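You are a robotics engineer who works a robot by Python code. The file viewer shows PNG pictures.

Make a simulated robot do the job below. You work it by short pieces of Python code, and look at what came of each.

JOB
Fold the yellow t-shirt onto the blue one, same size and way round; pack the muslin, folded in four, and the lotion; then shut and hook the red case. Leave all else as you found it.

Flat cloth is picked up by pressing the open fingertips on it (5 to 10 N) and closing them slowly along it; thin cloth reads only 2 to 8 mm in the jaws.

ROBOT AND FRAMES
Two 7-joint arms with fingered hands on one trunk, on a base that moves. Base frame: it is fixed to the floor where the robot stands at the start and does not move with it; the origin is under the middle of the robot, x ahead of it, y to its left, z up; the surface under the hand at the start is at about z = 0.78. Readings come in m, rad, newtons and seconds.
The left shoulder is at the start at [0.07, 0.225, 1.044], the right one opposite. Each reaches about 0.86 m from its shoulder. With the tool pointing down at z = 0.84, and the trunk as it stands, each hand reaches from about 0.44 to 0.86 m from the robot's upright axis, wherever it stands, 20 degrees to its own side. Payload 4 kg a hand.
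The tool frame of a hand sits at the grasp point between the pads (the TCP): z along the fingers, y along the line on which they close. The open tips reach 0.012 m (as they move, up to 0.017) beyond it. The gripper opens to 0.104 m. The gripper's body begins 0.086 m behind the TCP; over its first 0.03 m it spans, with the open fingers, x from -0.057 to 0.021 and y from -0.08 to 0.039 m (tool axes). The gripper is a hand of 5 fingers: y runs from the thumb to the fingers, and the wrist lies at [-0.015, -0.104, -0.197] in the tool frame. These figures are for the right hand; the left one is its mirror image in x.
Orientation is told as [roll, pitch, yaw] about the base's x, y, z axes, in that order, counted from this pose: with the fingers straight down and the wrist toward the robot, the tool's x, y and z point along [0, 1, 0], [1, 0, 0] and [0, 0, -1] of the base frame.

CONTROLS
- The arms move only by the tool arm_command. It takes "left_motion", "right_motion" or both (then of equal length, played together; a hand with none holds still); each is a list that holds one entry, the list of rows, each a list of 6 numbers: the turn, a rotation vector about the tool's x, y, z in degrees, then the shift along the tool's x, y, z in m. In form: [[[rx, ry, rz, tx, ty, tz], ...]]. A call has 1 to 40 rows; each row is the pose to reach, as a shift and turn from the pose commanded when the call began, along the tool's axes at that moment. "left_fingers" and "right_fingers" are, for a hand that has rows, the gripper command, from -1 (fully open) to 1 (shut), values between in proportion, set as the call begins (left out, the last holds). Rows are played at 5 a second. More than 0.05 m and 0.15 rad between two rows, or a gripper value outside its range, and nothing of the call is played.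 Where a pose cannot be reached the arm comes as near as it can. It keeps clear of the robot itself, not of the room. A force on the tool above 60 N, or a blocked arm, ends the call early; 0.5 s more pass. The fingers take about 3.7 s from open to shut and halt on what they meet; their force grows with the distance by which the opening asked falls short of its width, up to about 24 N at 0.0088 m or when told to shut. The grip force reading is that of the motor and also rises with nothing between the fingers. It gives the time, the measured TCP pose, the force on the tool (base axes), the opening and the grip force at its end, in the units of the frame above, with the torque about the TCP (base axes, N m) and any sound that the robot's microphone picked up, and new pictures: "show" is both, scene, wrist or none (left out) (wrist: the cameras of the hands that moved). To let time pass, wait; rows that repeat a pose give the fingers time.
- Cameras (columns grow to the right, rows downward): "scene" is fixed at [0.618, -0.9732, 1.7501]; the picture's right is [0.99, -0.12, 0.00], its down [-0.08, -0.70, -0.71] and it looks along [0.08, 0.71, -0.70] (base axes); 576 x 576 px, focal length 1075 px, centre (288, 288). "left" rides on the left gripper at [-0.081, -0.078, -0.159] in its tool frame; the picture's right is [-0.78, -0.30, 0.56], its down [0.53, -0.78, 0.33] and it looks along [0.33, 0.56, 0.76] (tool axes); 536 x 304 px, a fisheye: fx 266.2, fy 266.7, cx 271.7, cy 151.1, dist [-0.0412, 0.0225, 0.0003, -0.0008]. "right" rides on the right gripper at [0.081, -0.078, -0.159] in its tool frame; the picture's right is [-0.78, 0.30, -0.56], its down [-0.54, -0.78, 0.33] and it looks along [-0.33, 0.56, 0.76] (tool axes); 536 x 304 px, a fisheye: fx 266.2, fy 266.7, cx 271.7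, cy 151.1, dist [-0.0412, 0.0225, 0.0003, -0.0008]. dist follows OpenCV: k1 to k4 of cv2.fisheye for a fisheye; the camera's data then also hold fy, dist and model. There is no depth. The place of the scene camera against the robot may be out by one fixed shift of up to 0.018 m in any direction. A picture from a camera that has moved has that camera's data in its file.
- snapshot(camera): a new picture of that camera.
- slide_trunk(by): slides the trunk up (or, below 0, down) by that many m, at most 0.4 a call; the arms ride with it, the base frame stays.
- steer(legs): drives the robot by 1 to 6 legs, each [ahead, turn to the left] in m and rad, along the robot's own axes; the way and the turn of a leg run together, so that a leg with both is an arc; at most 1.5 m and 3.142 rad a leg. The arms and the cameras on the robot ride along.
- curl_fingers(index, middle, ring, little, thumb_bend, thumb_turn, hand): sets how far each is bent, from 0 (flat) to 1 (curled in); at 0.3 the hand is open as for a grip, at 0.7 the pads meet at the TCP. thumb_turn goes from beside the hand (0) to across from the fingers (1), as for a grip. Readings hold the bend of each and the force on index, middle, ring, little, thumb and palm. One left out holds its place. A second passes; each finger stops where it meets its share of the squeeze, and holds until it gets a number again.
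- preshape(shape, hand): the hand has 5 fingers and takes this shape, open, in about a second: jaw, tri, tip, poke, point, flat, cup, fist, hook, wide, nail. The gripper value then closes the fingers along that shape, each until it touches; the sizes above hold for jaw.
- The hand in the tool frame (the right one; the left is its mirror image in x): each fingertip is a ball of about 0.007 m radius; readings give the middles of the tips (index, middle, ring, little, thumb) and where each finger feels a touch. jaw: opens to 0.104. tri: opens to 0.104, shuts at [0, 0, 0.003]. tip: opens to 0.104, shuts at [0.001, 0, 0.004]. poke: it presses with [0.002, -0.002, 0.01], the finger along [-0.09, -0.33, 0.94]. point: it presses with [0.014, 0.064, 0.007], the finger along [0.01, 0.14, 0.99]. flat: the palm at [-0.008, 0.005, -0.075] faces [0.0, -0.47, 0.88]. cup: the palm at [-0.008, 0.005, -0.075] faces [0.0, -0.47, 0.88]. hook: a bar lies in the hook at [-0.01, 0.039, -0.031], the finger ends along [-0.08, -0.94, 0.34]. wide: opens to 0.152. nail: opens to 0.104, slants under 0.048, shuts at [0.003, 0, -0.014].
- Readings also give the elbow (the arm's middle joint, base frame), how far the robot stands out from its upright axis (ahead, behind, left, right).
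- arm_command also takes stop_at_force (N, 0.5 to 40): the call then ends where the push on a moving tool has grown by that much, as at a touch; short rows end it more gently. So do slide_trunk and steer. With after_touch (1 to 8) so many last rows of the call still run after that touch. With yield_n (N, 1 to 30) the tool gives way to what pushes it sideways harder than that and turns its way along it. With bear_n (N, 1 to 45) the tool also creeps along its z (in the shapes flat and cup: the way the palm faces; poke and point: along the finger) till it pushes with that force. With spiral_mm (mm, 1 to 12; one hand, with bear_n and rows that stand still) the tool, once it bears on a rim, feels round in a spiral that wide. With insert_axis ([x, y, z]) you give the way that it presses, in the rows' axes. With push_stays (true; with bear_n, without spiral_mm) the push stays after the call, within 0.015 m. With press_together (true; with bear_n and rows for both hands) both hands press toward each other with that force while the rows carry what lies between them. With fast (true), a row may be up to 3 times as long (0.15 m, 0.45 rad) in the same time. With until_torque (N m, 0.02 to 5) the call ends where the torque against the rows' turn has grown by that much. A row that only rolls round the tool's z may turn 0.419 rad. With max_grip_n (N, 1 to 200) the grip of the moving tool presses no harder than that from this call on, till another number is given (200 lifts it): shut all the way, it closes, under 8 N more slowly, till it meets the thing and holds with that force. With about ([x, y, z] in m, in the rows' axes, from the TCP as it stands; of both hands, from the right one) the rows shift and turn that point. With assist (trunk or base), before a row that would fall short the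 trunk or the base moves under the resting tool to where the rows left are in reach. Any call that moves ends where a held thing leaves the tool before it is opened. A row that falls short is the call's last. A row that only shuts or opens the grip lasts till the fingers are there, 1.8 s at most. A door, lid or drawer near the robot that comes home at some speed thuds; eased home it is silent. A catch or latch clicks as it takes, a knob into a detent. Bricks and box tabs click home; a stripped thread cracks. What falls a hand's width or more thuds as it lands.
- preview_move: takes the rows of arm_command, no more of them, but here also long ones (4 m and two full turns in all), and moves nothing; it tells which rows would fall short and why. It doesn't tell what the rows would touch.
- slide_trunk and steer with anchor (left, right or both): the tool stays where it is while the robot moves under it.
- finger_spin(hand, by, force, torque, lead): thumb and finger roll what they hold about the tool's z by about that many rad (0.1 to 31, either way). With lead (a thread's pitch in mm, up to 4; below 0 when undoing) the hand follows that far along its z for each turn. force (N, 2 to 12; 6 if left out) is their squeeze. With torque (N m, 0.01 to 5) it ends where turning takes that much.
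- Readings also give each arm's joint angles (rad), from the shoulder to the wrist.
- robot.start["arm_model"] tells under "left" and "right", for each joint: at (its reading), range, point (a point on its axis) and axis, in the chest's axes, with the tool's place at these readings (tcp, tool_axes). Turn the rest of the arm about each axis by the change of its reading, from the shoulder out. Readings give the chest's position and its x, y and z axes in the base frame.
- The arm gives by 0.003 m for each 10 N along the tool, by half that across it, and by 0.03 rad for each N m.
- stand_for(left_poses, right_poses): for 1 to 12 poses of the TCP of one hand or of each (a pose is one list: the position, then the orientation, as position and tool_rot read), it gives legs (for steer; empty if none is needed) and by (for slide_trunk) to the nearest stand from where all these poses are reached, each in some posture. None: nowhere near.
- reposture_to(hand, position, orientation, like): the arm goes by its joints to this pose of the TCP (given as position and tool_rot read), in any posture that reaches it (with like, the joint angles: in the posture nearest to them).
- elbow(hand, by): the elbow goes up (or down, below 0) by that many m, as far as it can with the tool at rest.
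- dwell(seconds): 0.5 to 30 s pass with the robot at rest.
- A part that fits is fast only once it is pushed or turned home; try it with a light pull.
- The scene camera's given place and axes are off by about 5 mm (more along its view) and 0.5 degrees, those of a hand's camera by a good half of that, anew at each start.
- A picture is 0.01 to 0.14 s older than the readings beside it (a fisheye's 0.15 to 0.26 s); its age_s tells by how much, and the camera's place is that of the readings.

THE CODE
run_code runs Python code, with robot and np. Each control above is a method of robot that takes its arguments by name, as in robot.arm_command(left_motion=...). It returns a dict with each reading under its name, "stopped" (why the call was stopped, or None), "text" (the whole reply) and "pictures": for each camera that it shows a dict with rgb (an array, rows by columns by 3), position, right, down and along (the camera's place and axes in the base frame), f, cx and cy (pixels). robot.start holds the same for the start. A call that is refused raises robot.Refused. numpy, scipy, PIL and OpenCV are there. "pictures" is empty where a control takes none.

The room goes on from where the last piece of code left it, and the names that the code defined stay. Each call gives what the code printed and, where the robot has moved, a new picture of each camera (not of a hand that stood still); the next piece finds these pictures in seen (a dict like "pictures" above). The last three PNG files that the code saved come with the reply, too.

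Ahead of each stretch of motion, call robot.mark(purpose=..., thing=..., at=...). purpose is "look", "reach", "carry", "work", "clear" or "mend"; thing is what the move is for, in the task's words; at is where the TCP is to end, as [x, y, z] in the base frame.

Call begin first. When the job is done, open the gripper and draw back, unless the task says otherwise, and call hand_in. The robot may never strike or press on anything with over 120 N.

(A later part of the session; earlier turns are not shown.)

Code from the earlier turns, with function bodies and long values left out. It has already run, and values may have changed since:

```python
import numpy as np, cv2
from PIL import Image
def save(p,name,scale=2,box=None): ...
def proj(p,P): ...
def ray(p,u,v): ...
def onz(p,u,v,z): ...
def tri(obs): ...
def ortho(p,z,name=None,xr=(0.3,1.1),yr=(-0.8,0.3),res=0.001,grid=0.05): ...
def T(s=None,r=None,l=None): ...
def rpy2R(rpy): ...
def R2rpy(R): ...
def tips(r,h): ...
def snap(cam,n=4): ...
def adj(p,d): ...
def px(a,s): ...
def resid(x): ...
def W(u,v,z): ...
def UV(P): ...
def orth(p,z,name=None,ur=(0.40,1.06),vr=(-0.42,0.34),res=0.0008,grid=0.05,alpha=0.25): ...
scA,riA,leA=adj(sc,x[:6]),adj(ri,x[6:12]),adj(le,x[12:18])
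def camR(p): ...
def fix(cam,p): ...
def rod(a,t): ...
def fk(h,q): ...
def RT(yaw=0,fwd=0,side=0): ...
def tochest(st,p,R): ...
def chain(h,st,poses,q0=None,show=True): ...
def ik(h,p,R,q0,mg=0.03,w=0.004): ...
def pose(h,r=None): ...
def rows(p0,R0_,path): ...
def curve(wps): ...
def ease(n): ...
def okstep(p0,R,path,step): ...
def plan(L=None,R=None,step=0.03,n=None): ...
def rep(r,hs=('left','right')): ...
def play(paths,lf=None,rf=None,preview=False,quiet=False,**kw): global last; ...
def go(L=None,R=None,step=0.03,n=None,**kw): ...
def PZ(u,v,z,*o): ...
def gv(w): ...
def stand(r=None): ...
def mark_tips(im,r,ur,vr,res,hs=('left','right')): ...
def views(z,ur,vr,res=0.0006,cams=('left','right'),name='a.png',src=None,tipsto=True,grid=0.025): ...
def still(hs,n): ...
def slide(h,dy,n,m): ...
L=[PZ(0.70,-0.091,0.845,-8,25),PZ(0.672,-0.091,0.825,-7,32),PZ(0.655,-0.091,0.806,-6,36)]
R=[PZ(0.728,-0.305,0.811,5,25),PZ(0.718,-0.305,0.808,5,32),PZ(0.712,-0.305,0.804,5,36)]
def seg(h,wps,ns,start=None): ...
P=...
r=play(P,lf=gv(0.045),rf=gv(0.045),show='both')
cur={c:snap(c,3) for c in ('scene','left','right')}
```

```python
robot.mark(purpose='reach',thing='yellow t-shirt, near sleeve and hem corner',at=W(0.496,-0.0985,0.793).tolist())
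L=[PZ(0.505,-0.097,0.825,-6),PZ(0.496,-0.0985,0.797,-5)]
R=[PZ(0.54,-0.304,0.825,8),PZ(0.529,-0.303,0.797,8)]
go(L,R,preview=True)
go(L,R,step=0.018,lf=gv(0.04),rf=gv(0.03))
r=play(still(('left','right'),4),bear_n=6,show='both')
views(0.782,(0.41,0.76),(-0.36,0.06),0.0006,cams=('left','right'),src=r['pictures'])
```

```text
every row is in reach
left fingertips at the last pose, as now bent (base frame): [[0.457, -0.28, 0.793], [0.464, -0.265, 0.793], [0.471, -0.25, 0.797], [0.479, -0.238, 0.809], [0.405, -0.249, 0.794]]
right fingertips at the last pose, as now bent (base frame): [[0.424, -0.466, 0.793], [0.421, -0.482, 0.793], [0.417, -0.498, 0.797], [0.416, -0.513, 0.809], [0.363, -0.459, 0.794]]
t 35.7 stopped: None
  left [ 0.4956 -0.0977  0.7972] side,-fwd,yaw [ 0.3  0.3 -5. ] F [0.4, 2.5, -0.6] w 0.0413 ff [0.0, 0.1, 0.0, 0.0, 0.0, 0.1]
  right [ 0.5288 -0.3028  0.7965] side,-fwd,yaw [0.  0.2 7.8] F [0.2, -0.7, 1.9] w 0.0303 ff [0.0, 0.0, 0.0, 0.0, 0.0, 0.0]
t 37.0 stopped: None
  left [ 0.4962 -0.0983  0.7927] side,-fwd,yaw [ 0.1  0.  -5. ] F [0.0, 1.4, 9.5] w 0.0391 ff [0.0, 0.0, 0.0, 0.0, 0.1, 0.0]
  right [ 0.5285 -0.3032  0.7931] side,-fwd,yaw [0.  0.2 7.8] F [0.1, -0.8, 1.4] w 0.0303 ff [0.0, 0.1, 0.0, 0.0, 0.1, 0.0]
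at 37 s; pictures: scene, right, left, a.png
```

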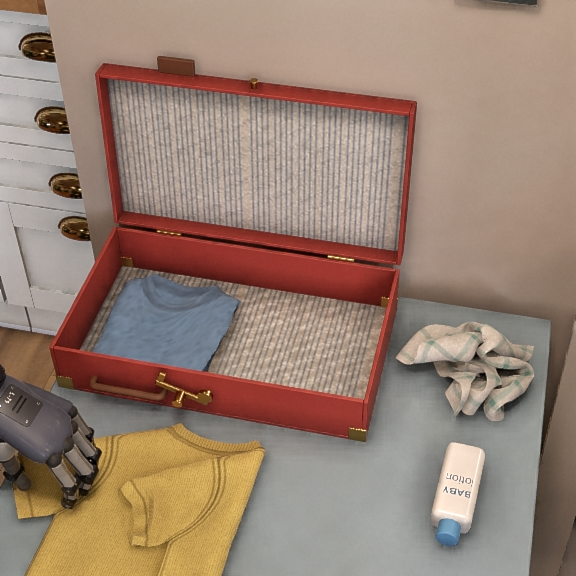

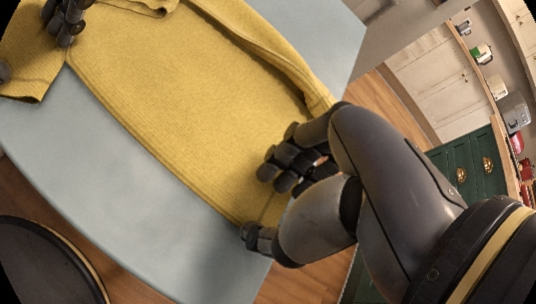

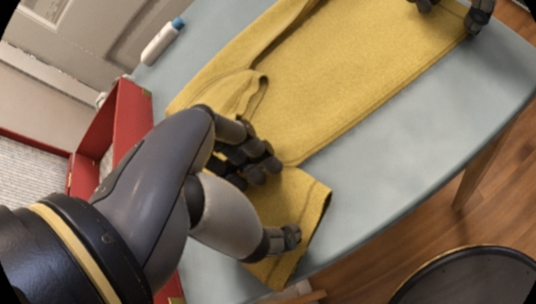

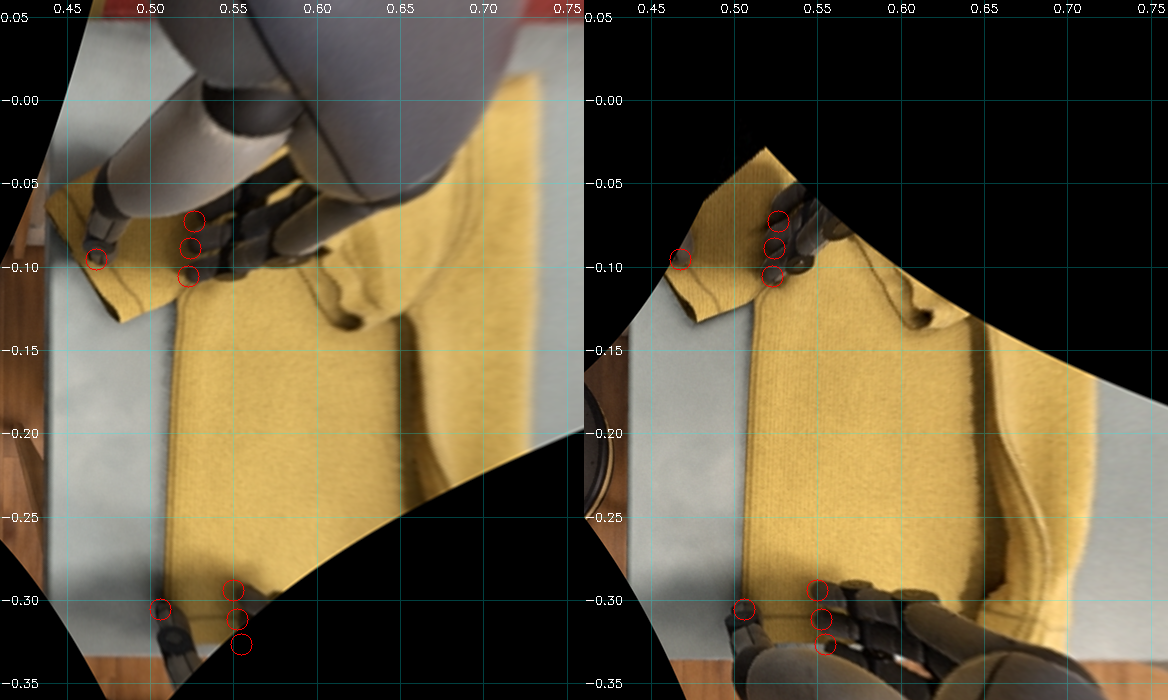

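```python
r=play({'left':[pose('left')]*3,'right':slide('right',0.002,3,1)},bear_n=7)
robot.mark(purpose='work',thing='yellow t-shirt: fold the near side in',at=W(0.625,-0.098,0.81).tolist())
r=play({'left':slide('left',0.016,9,7),'right':slide('right',0.012,9,6)},lf=1,rf=1,bear_n=7,show='both')
save(r['pictures']['left'],'a.png',4,(150,100,400,300)); save(r['pictures']['right'],'b.png',4,(150,100,400,300))
L=[PZ(0.52,-0.099,0.822,-5,-3),PZ(0.545,-0.099,0.842,-6,-8),PZ(0.575,-0.099,0.85,-7,-14),PZ(0.61,-0.099,0.837,-8,-22),PZ(0.626,-0.099,0.816,-8,-28)]
R=[PZ(0.546,-0.302,0.809,8,-3),PZ(0.558,-0.302,0.819,7,-8),PZ(0.572,-0.302,0.823,6,-14),PZ(0.59,-0.302,0.818,5,-22),PZ(0.601,-0.302,0.806,5,-28)]
go(L,R,step=0.018,preview=True)
```

```text
t 38.3 stopped: None
  left [ 0.4956 -0.0979  0.7927] side,-fwd,yaw [ 0.1  0.  -5.1] F [0.4, 0.2, 6.4] w 0.0395 ff [0.0, 0.1, 0.1, 0.1, 0.0, 0.0]
  right [ 0.5307 -0.3024  0.7911] side,-fwd,yaw [ 0.  -0.1  7.8] F [-0.8, -1.5, 5.3] w 0.0279 ff [0.0, 0.0, 0.0, 0.0, 0.0, 0.0]
t 40.9 stopped: None
  left [ 0.5107 -0.0998  0.7926] side,-fwd,yaw [ 0.1  0.1 -5.1] F [-2.8, -1.6, 6.7] w 0.0 ff [0.0, 0.0, 0.0, 0.1, 0.0, 0.0]
  right [ 0.5423 -0.3006  0.791 ] side,-fwd,yaw [ 0.  -0.1  7.9] F [-1.5, 1.4, 5.2] w 0.0 ff [0.0, 0.0, 0.1, 0.0, 0.0, 0.0]
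every row is in reach
left fingertips at the last pose, as now bent (base frame): [[0.552, -0.313, 0.807], [0.561, -0.296, 0.809], [0.568, -0.283, 0.812], [0.582, -0.273, 0.821], [0.549, -0.302, 0.813]]
right fingertips at the last pose, as now bent (base frame): [[0.465, -0.483, 0.798], [0.46, -0.5, 0.798], [0.455, -0.515, 0.802], [0.458, -0.533, 0.812], [0.454, -0.488, 0.802]]
at 42 s; pictures: scene, right, left, a.png, b.png
```

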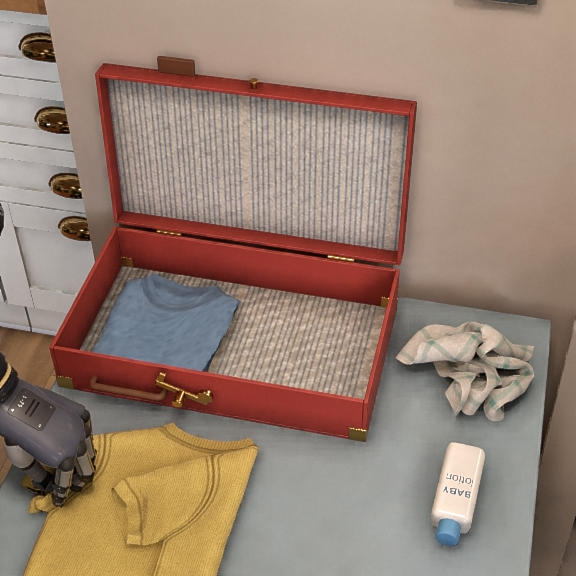

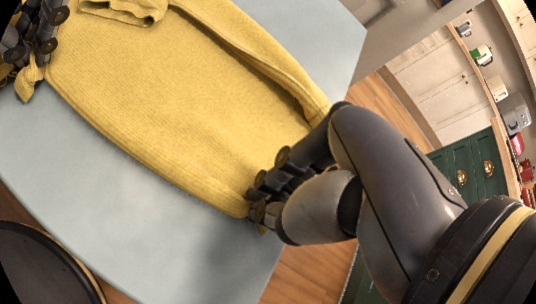

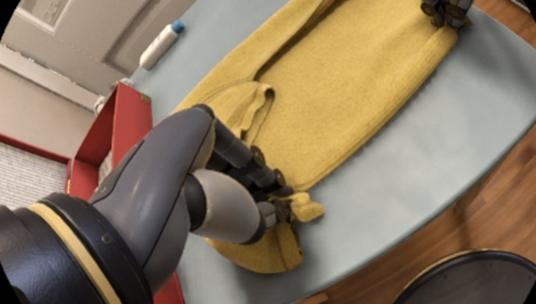

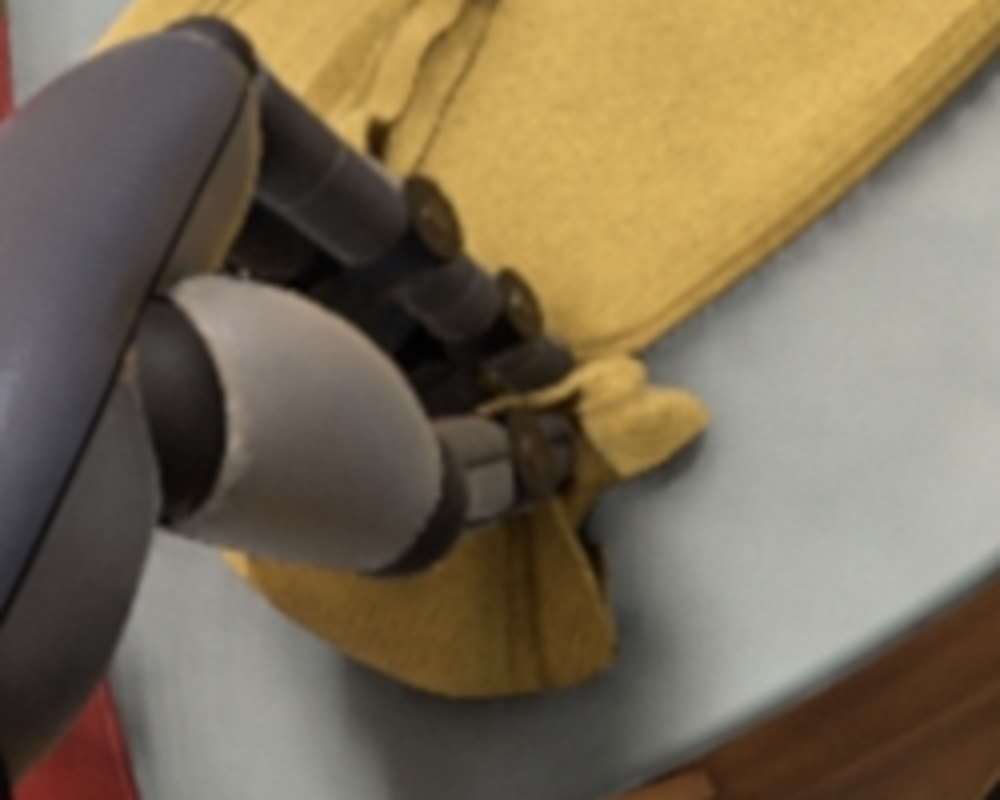

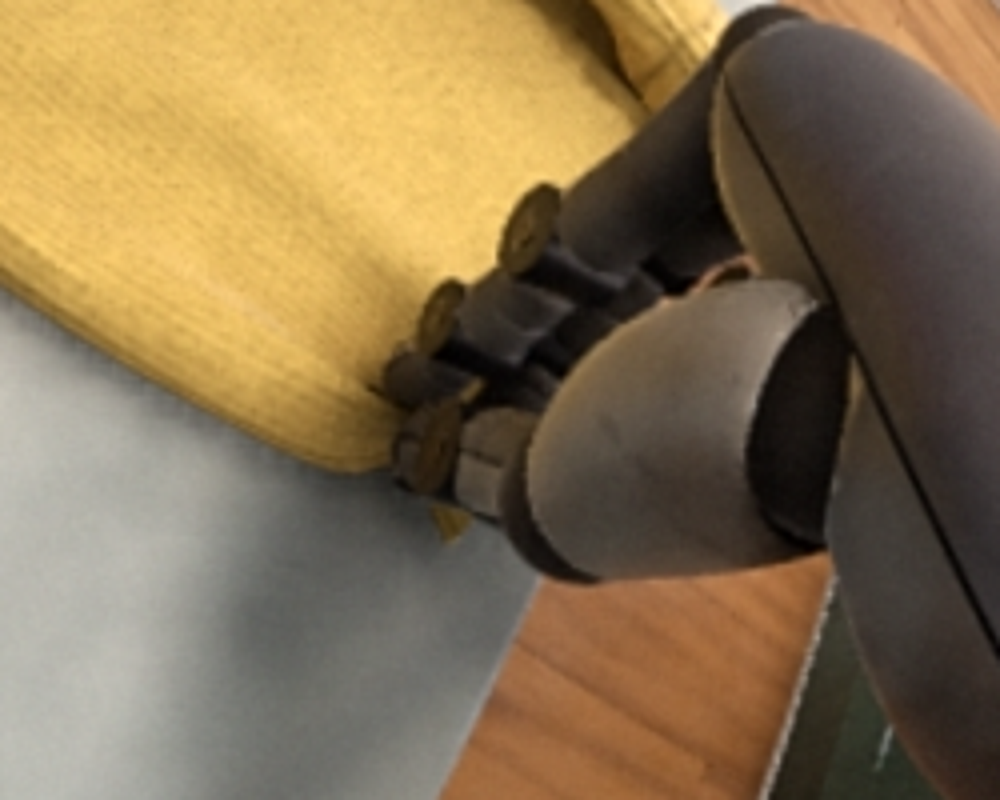

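```python
L=[PZ(0.518,-0.099,0.822,-5,-3),PZ(0.54,-0.099,0.844,-6,-8),PZ(0.57,-0.099,0.852,-7,-14),PZ(0.602,-0.099,0.842,-8,-22),PZ(0.619,-0.099,0.821,-8,-30)]
R=[PZ(0.545,-0.301,0.809,8,-3),PZ(0.555,-0.301,0.819,7,-8),PZ(0.567,-0.301,0.823,6,-14),PZ(0.582,-0.301,0.819,5,-22),PZ(0.592,-0.301,0.808,5,-30)]
r=go(L,R,step=0.018,show='both')
save(r['pictures']['left'],'a.png',2.5); save(r['pictures']['right'],'b.png',2.5)
views(0.785,(0.47,0.78),(-0.36,0.06),0.0006,cams=('scene','left','right'),name='c.png',src=r['pictures'])
```

```text
t 45.7 stopped: None
  left [ 0.6196 -0.0992  0.8172] side,-fwd,yaw [ 0.  30.3 -8. ] F [-0.6, 0.7, -0.3] w 0.0 ff [0.0, 0.0, 0.0, 0.0, 0.0, 0.0]
  right [ 0.5926 -0.3012  0.8046] side,-fwd,yaw [-0. 30.  5.] F [0.8, 1.5, 1.8] w 0.0 ff [0.0, 0.0, 0.1, 0.0, 0.0, 0.1]
at 46 s; pictures: scene, right, left, a.png, b.png, c.png
```

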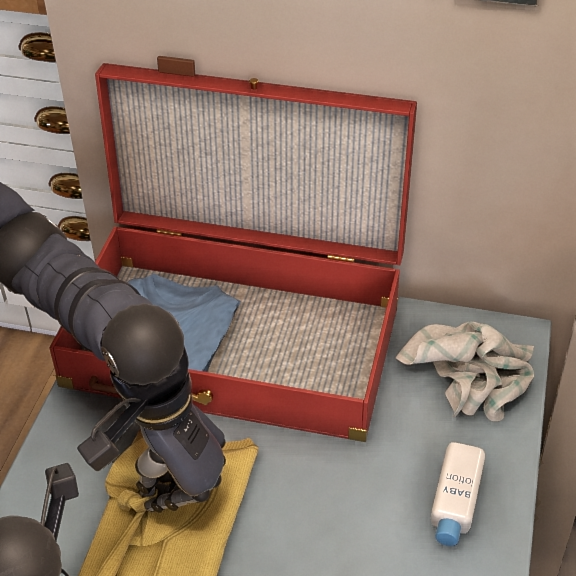

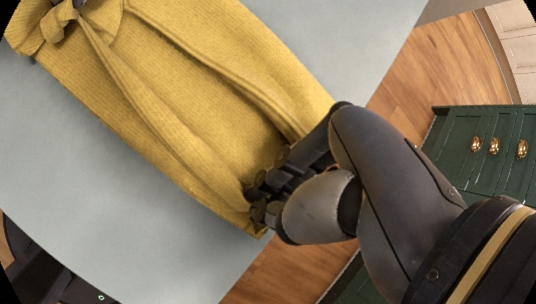

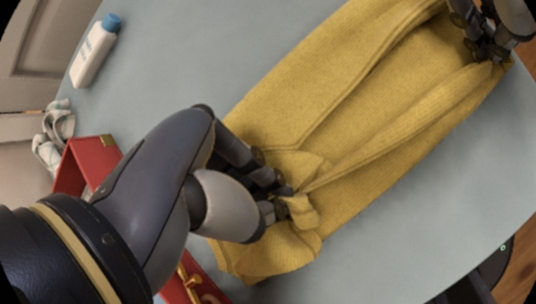

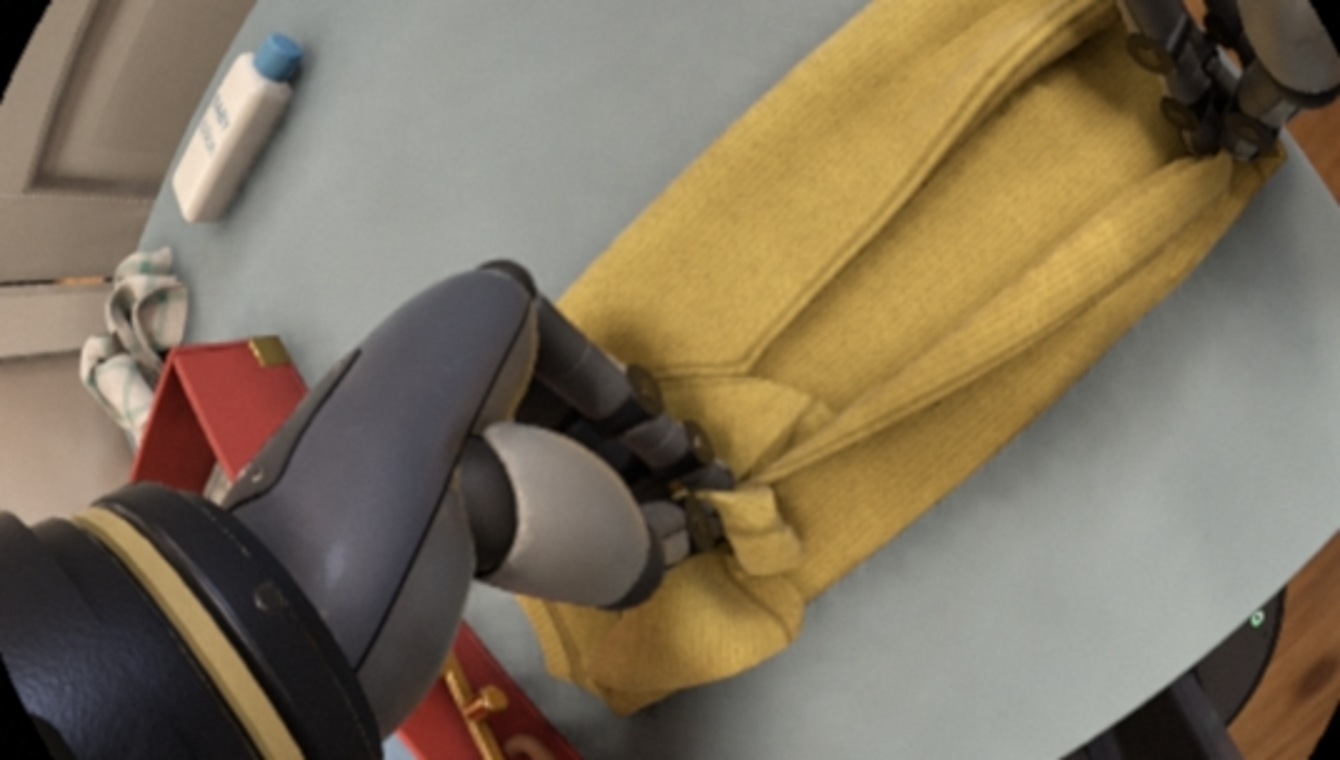

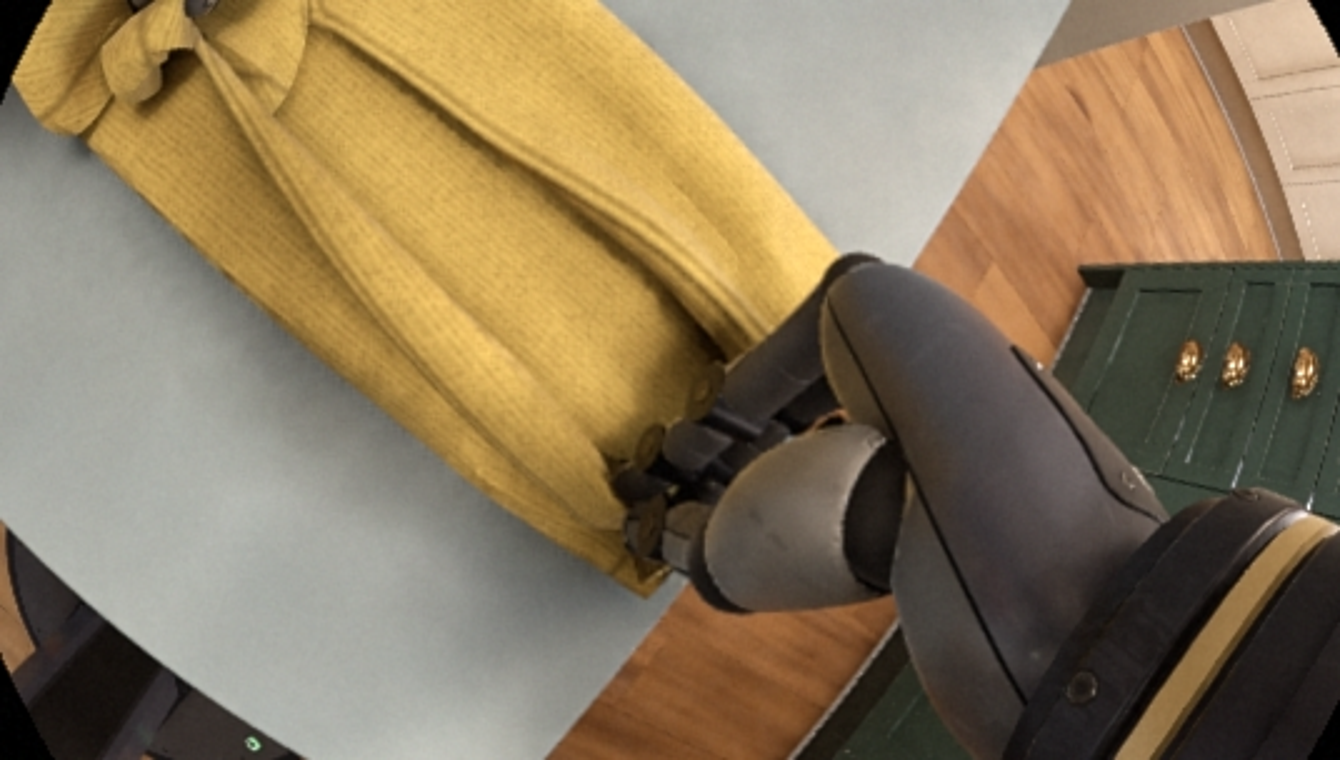

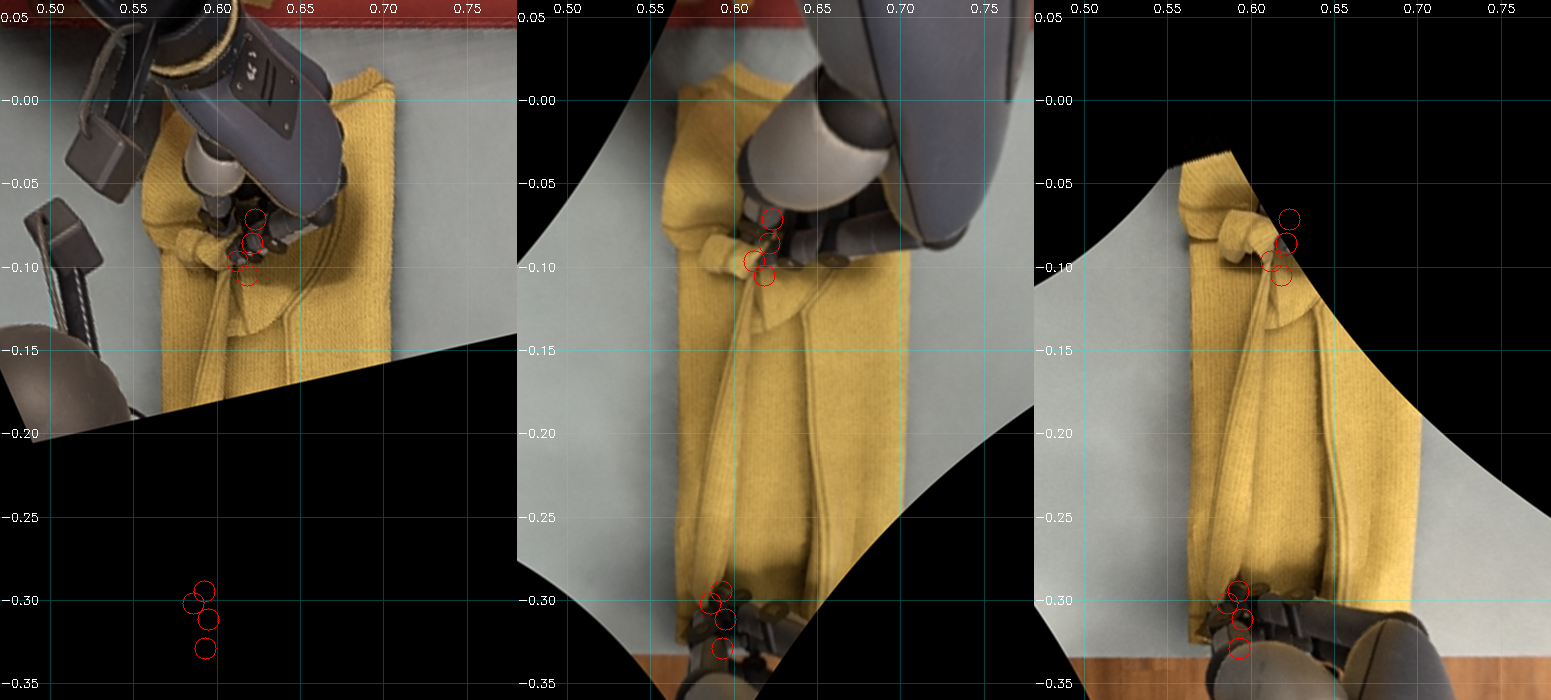

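```python
P={'left':seg('left',[PZ(0.620,-0.099,0.816,-8,-27),PZ(0.642,-0.095,0.814,-8,-12),PZ(0.68,-0.088,0.815,-8,-4),PZ(0.70,-0.088,0.87,-8,0)],[3,6,5,3]),
   'right':seg('right',[PZ(0.593,-0.301,0.805,5,-27),PZ(0.612,-0.301,0.806,5,-12),PZ(0.632,-0.301,0.812,5,-4),PZ(0.645,-0.305,0.87,6,0)],[3,6,5,3])}
r=play(P,lf=gv(0.04),rf=gv(0.036),show='both')
save(r['pictures']['left'],'a.png',2.5); save(r['pictures']['scene'],'b.png',5,(40,390,320,576))
views(0.785,(0.47,0.78),(-0.36,0.06),0.0006,cams=('scene','left','right'),name='c.png',src=r['pictures'],tipsto=False)
```

```text
t 53.3 stopped: None
  left [ 0.7003 -0.0873  0.8697] side,-fwd,yaw [ 0.2 -0.1 -8.2] F [0.6, 1.3, -1.2] w 0.0406 ff [0.0, 0.1, 0.0, 0.0, 0.0, 0.1]
  right [ 0.6448 -0.3048  0.8699] side,-fwd,yaw [-0.2  0.3  5.9] F [1.4, 0.8, -1.4] w 0.0356 ff [0.0, 0.1, 0.1, 0.0, 0.0, 0.1]
at 53 s; pictures: scene, right, left, a.png, b.png, c.png
```

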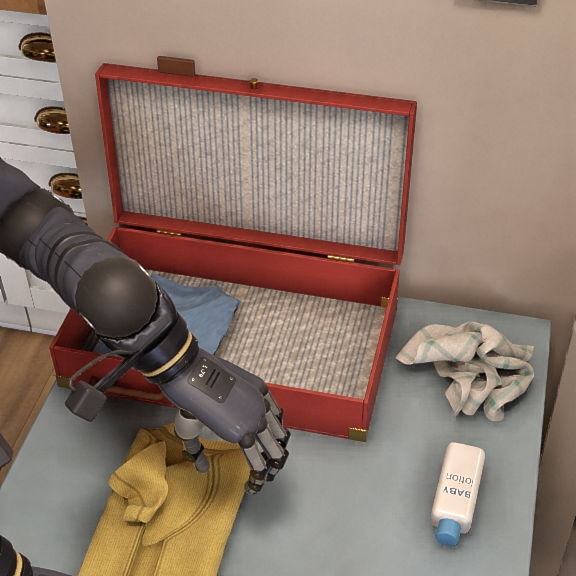

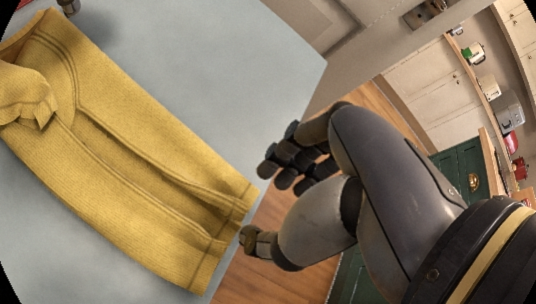

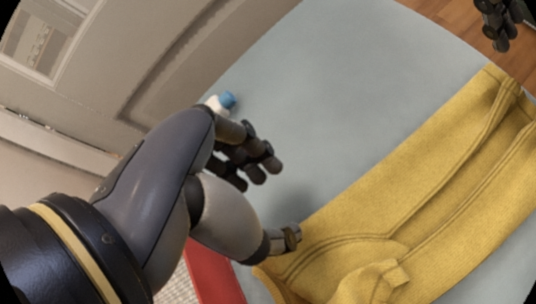

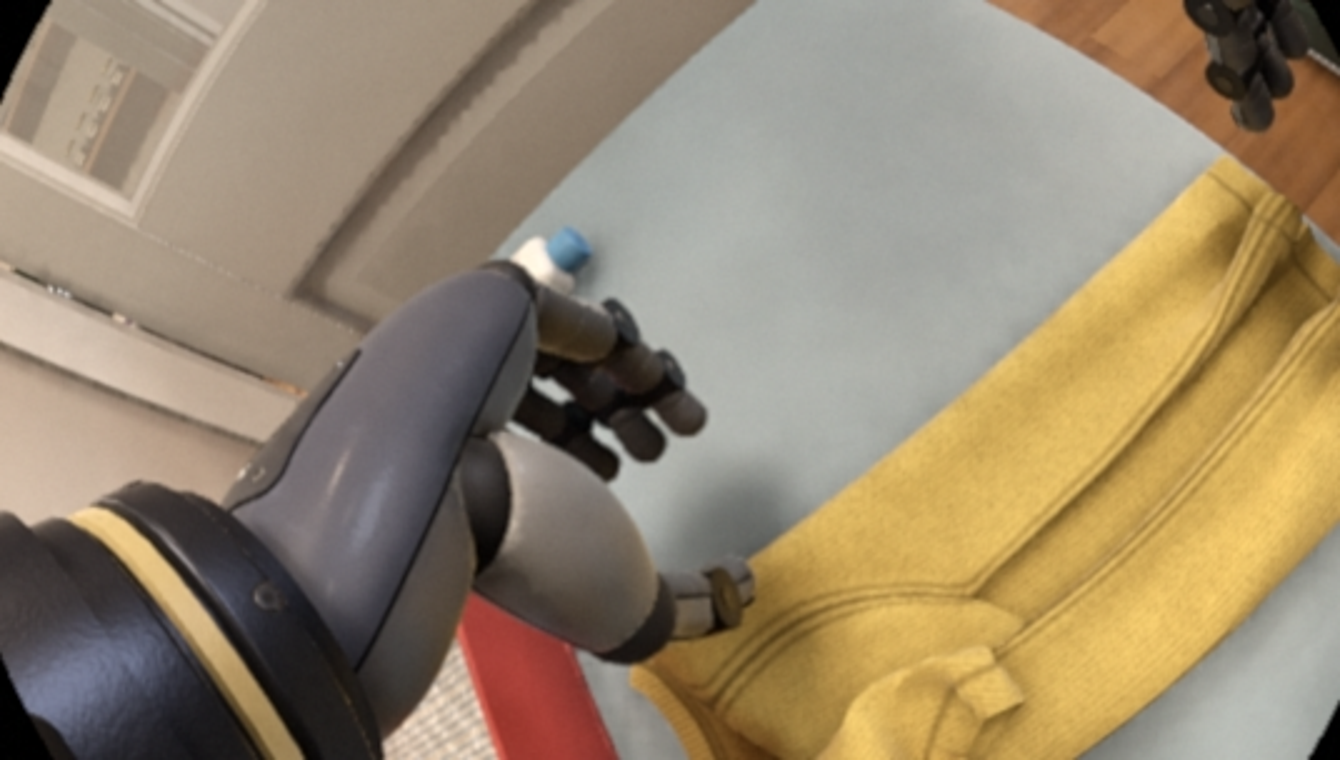

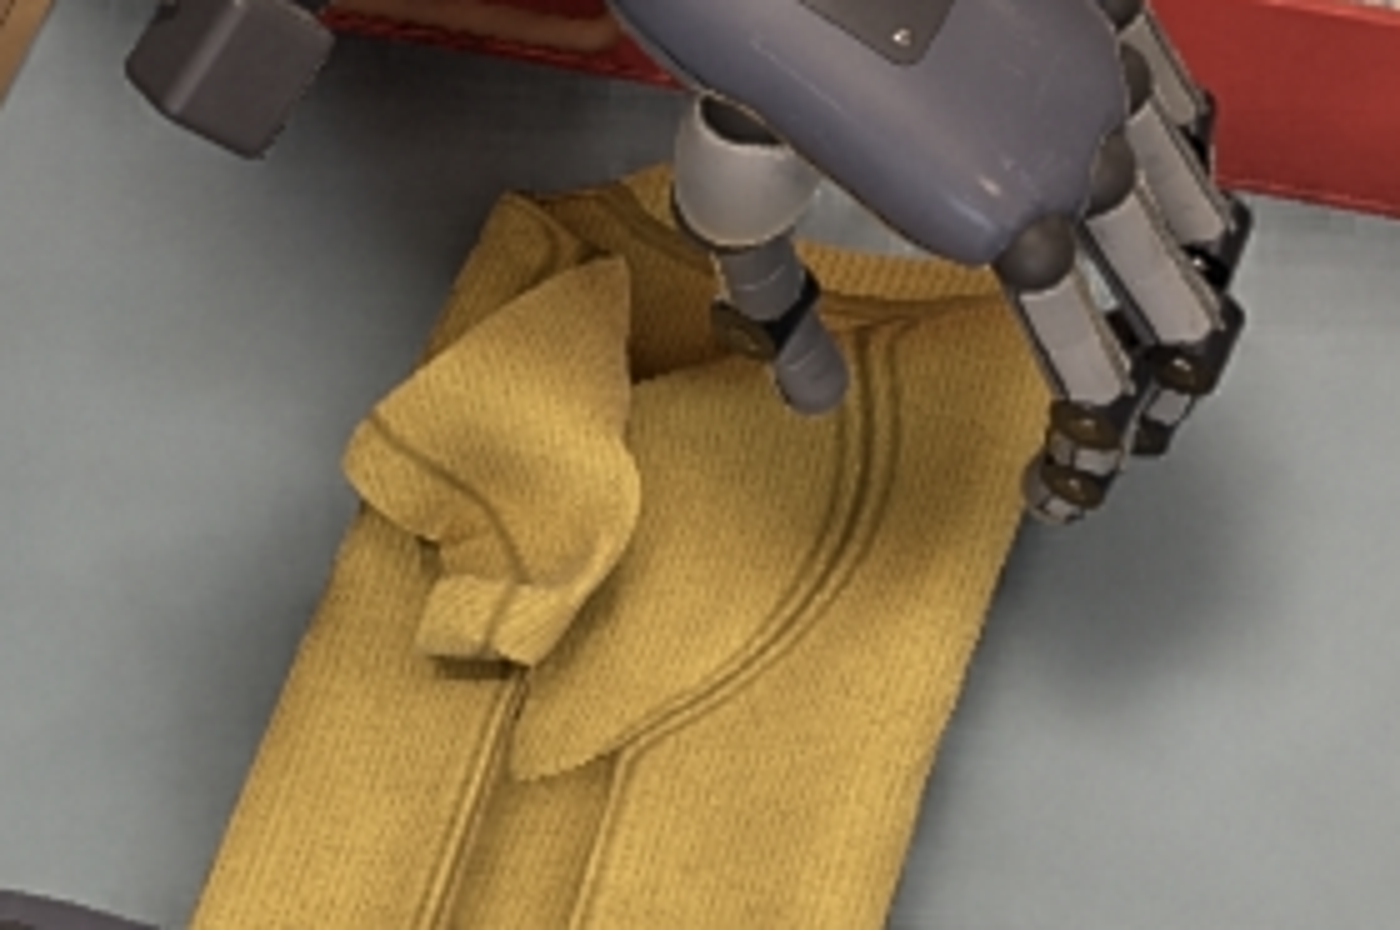

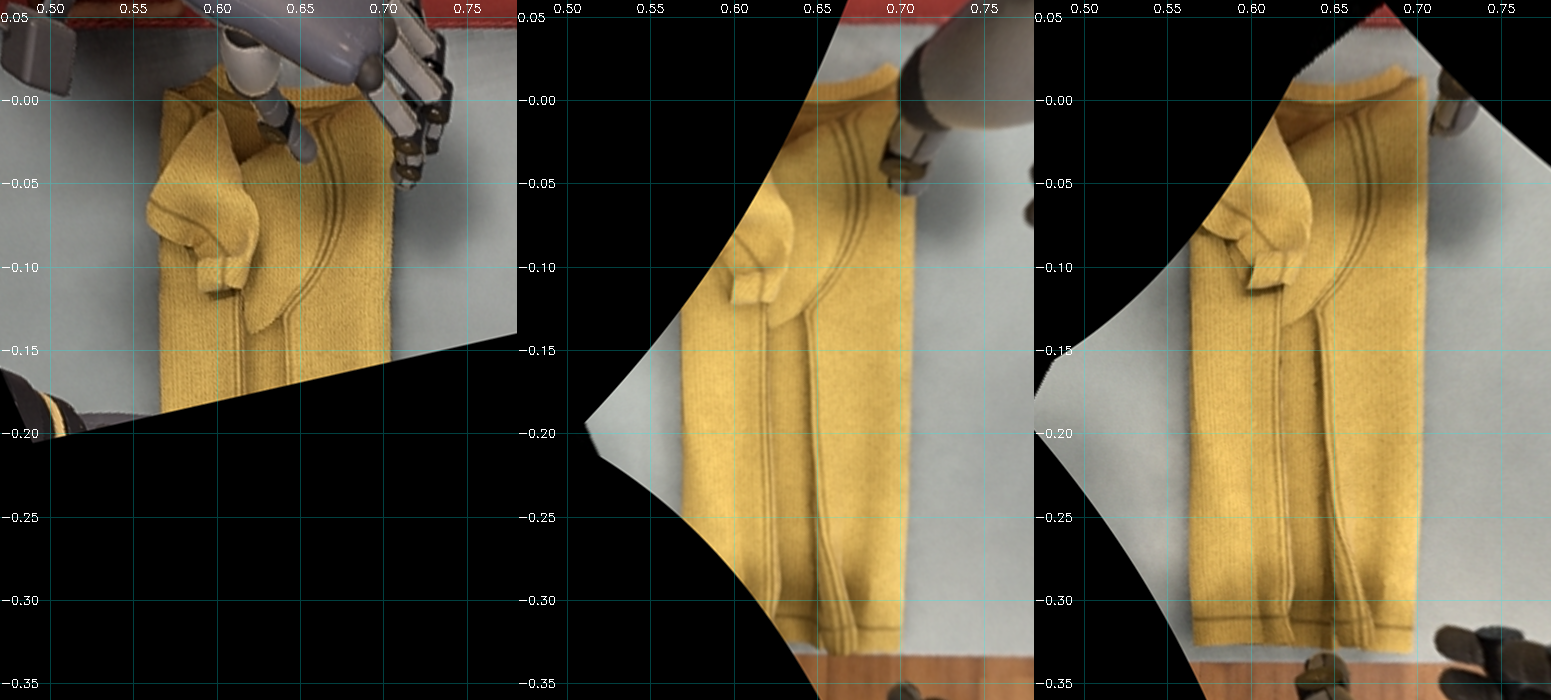

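```python
cur={c:fix(c,snap(c,3)) for c in ('scene','left','right')}
def crop(p,box,s):
    im=cv2.resize(np.ascontiguousarray(p['rgb'][box[1]:box[3],box[0]:box[2]]),None,fx=s,fy=s,interpolation=cv2.INTER_CUBIC)
    for x in range((box[0]+9)//10*10,box[2],10):
        c=int((x-box[0]+.5)*s); cv2.line(im,(c,0),(c,8),(0,255,255),1)
        if x%20==0: cv2.putText(im,str(x),(c-12,20),0,0.4,(0,255,255),1)
    for y in range((box[1]+9)//10*10,box[3],10):
        c=int((y-box[1]+.5)*s); cv2.line(im,(0,c),(8,c),(0,255,255),1)
        if y%20==0: cv2.putText(im,str(y),(10,c+4),0,0.4,(0,255,255),1)
    return im
def side(ims,name):
    H=max(i.shape[0] for i in ims); Image.fromarray(np.hstack([np.pad(i,((0,H-i.shape[0]),(0,4),(0,0))) for i in ims])).save(name)
side([crop(cur['scene'],(90,420,190,550),6),crop(cur['right'],(0,30,100,160),6)],'a.png')
side([crop(cur['left'],(320,220,440,304),7)],'b.png')
```

```text
at 53 s; pictures: a.png, b.png
```

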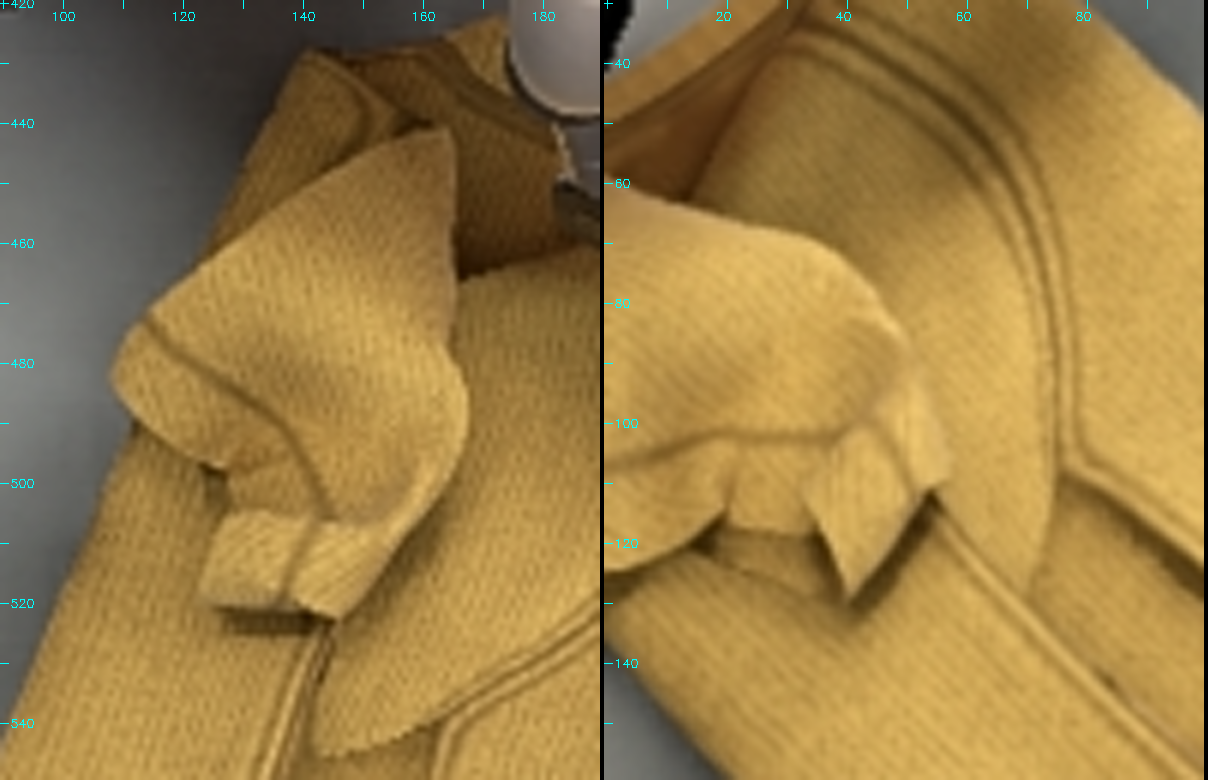

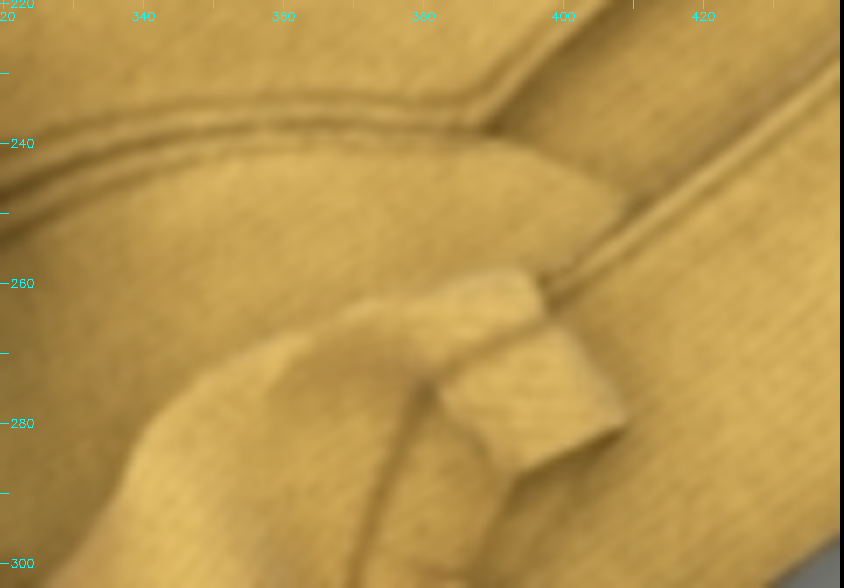

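```python
def T3(src,s=None,r=None,l=None):
    o=[(src[c],*q) for c,q in (('scene',s),('right',r),('left',l)) if q is not None]
    X,res=tri(o); return UV(X),res
print('cuff corner',T3(cur,(124,519),(41,129),(409,280)))
print('cuff seam',T3(cur,(143,505),(44,100),(380,274)))
print('far armpit',T3(cur,(164,542),(77,108),(389,238)))
print('far sleeve corner',T3(cur,(142,545),(70,129),(409,249)))
print('notch',T3(cur,(126,498),(19,117),None))
for z in (0.79,0.80,0.81): print(z,UV(onz(cur['scene'],108,482,z)),UV(onz(cur['scene'],163,441,z)),UV(onz(cur['scene'],166,487,z)))
```

```text
cuff corner (array([ 0.5967, -0.1232,  0.8023]), array([0.0009, 0.0018, 0.0018]))
cuff seam (array([ 0.6148, -0.1088,  0.8127]), array([0.0016, 0.0013, 0.0026]))
far armpit (array([ 0.6402, -0.1266,  0.781 ]), array([0.0021, 0.002 , 0.0015]))
far sleeve corner (array([ 0.6197, -0.1365,  0.782 ]), array([0.0018, 0.0012, 0.0019]))
notch (array([ 0.5883, -0.0948,  0.7983]), array([0.0013, 0.0013]))
0.79 [ 0.5597 -0.0758  0.79  ] [ 0.6011 -0.0096  0.79  ] [ 0.6233 -0.0681  0.79  ]
0.8 [ 0.5634 -0.0822  0.8   ] [ 0.6043 -0.0167  0.8   ] [ 0.6262 -0.0747  0.8   ]
0.81 [ 0.567  -0.0887  0.81  ] [ 0.6075 -0.0238  0.81  ] [ 0.6292 -0.0812  0.81  ]
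at 53 s; pictures: none, as the robot has not moved
```

```python
def TP(off,u,v,z,*o):
    R=RT(*o); return (W(u,v,z)-R@np.array(off),R)
th=(0.0005,-0.0375,0.002)
robot.mark(purpose='mend',thing='yellow t-shirt: turn the near sleeve inward',at=TP(th,0.70,-0.075,0.815,-8,20)[0].tolist())
L=[TP(th,0.57,-0.08,0.855,-8,15),TP(th,0.543,-0.08,0.82,-8,25),TP(th,0.546,-0.08,0.799,-8,25)]
go(L,preview=True)
go(L,step=0.022,lf=gv(0.06))
L=[TP(th,0.585,-0.08,0.799,-8,25),TP(th,0.62,-0.078,0.808,-8,25),TP(th,0.66,-0.076,0.807,-8,22),TP(th,0.695,-0.075,0.81,-8,20),TP(th,0.715,-0.075,0.86,-8,15)]
r=go(L,step=0.015,show='both')
side([crop(r['pictures']['scene'],(70,400,300,576),4)],'a.png')
views(0.785,(0.47,0.78),(-0.36,0.06),0.0006,cams=('scene','left','right'),name='c.png',src={**r['pictures'],'right':snap('right',1)},tipsto=False)
```

```text
every row is in reach
left fingertips at the last pose, as now bent (base frame): [[0.535, -0.296, 0.825], [0.543, -0.281, 0.824], [0.549, -0.266, 0.828], [0.553, -0.251, 0.84], [0.493, -0.268, 0.802]]
t 55.3 stopped: None
  left [ 0.5782 -0.086   0.8168] side,-fwd,yaw [ -0.1 -25.1  -7.7] F [-0.9, 0.8, -2.0] w 0.0592 ff [0.0, 0.1, 0.0, 0.1, 0.1, 0.0]
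t 58.6 stopped: None
  left [ 0.7504 -0.0806  0.8714] side,-fwd,yaw [  0.2 -14.8  -8.3] F [0.4, 0.2, -1.9] w 0.0592 ff [0.0, 0.0, 0.1, 0.1, 0.1, 0.0]
at 59 s; pictures: scene, left, a.png, c.png
```

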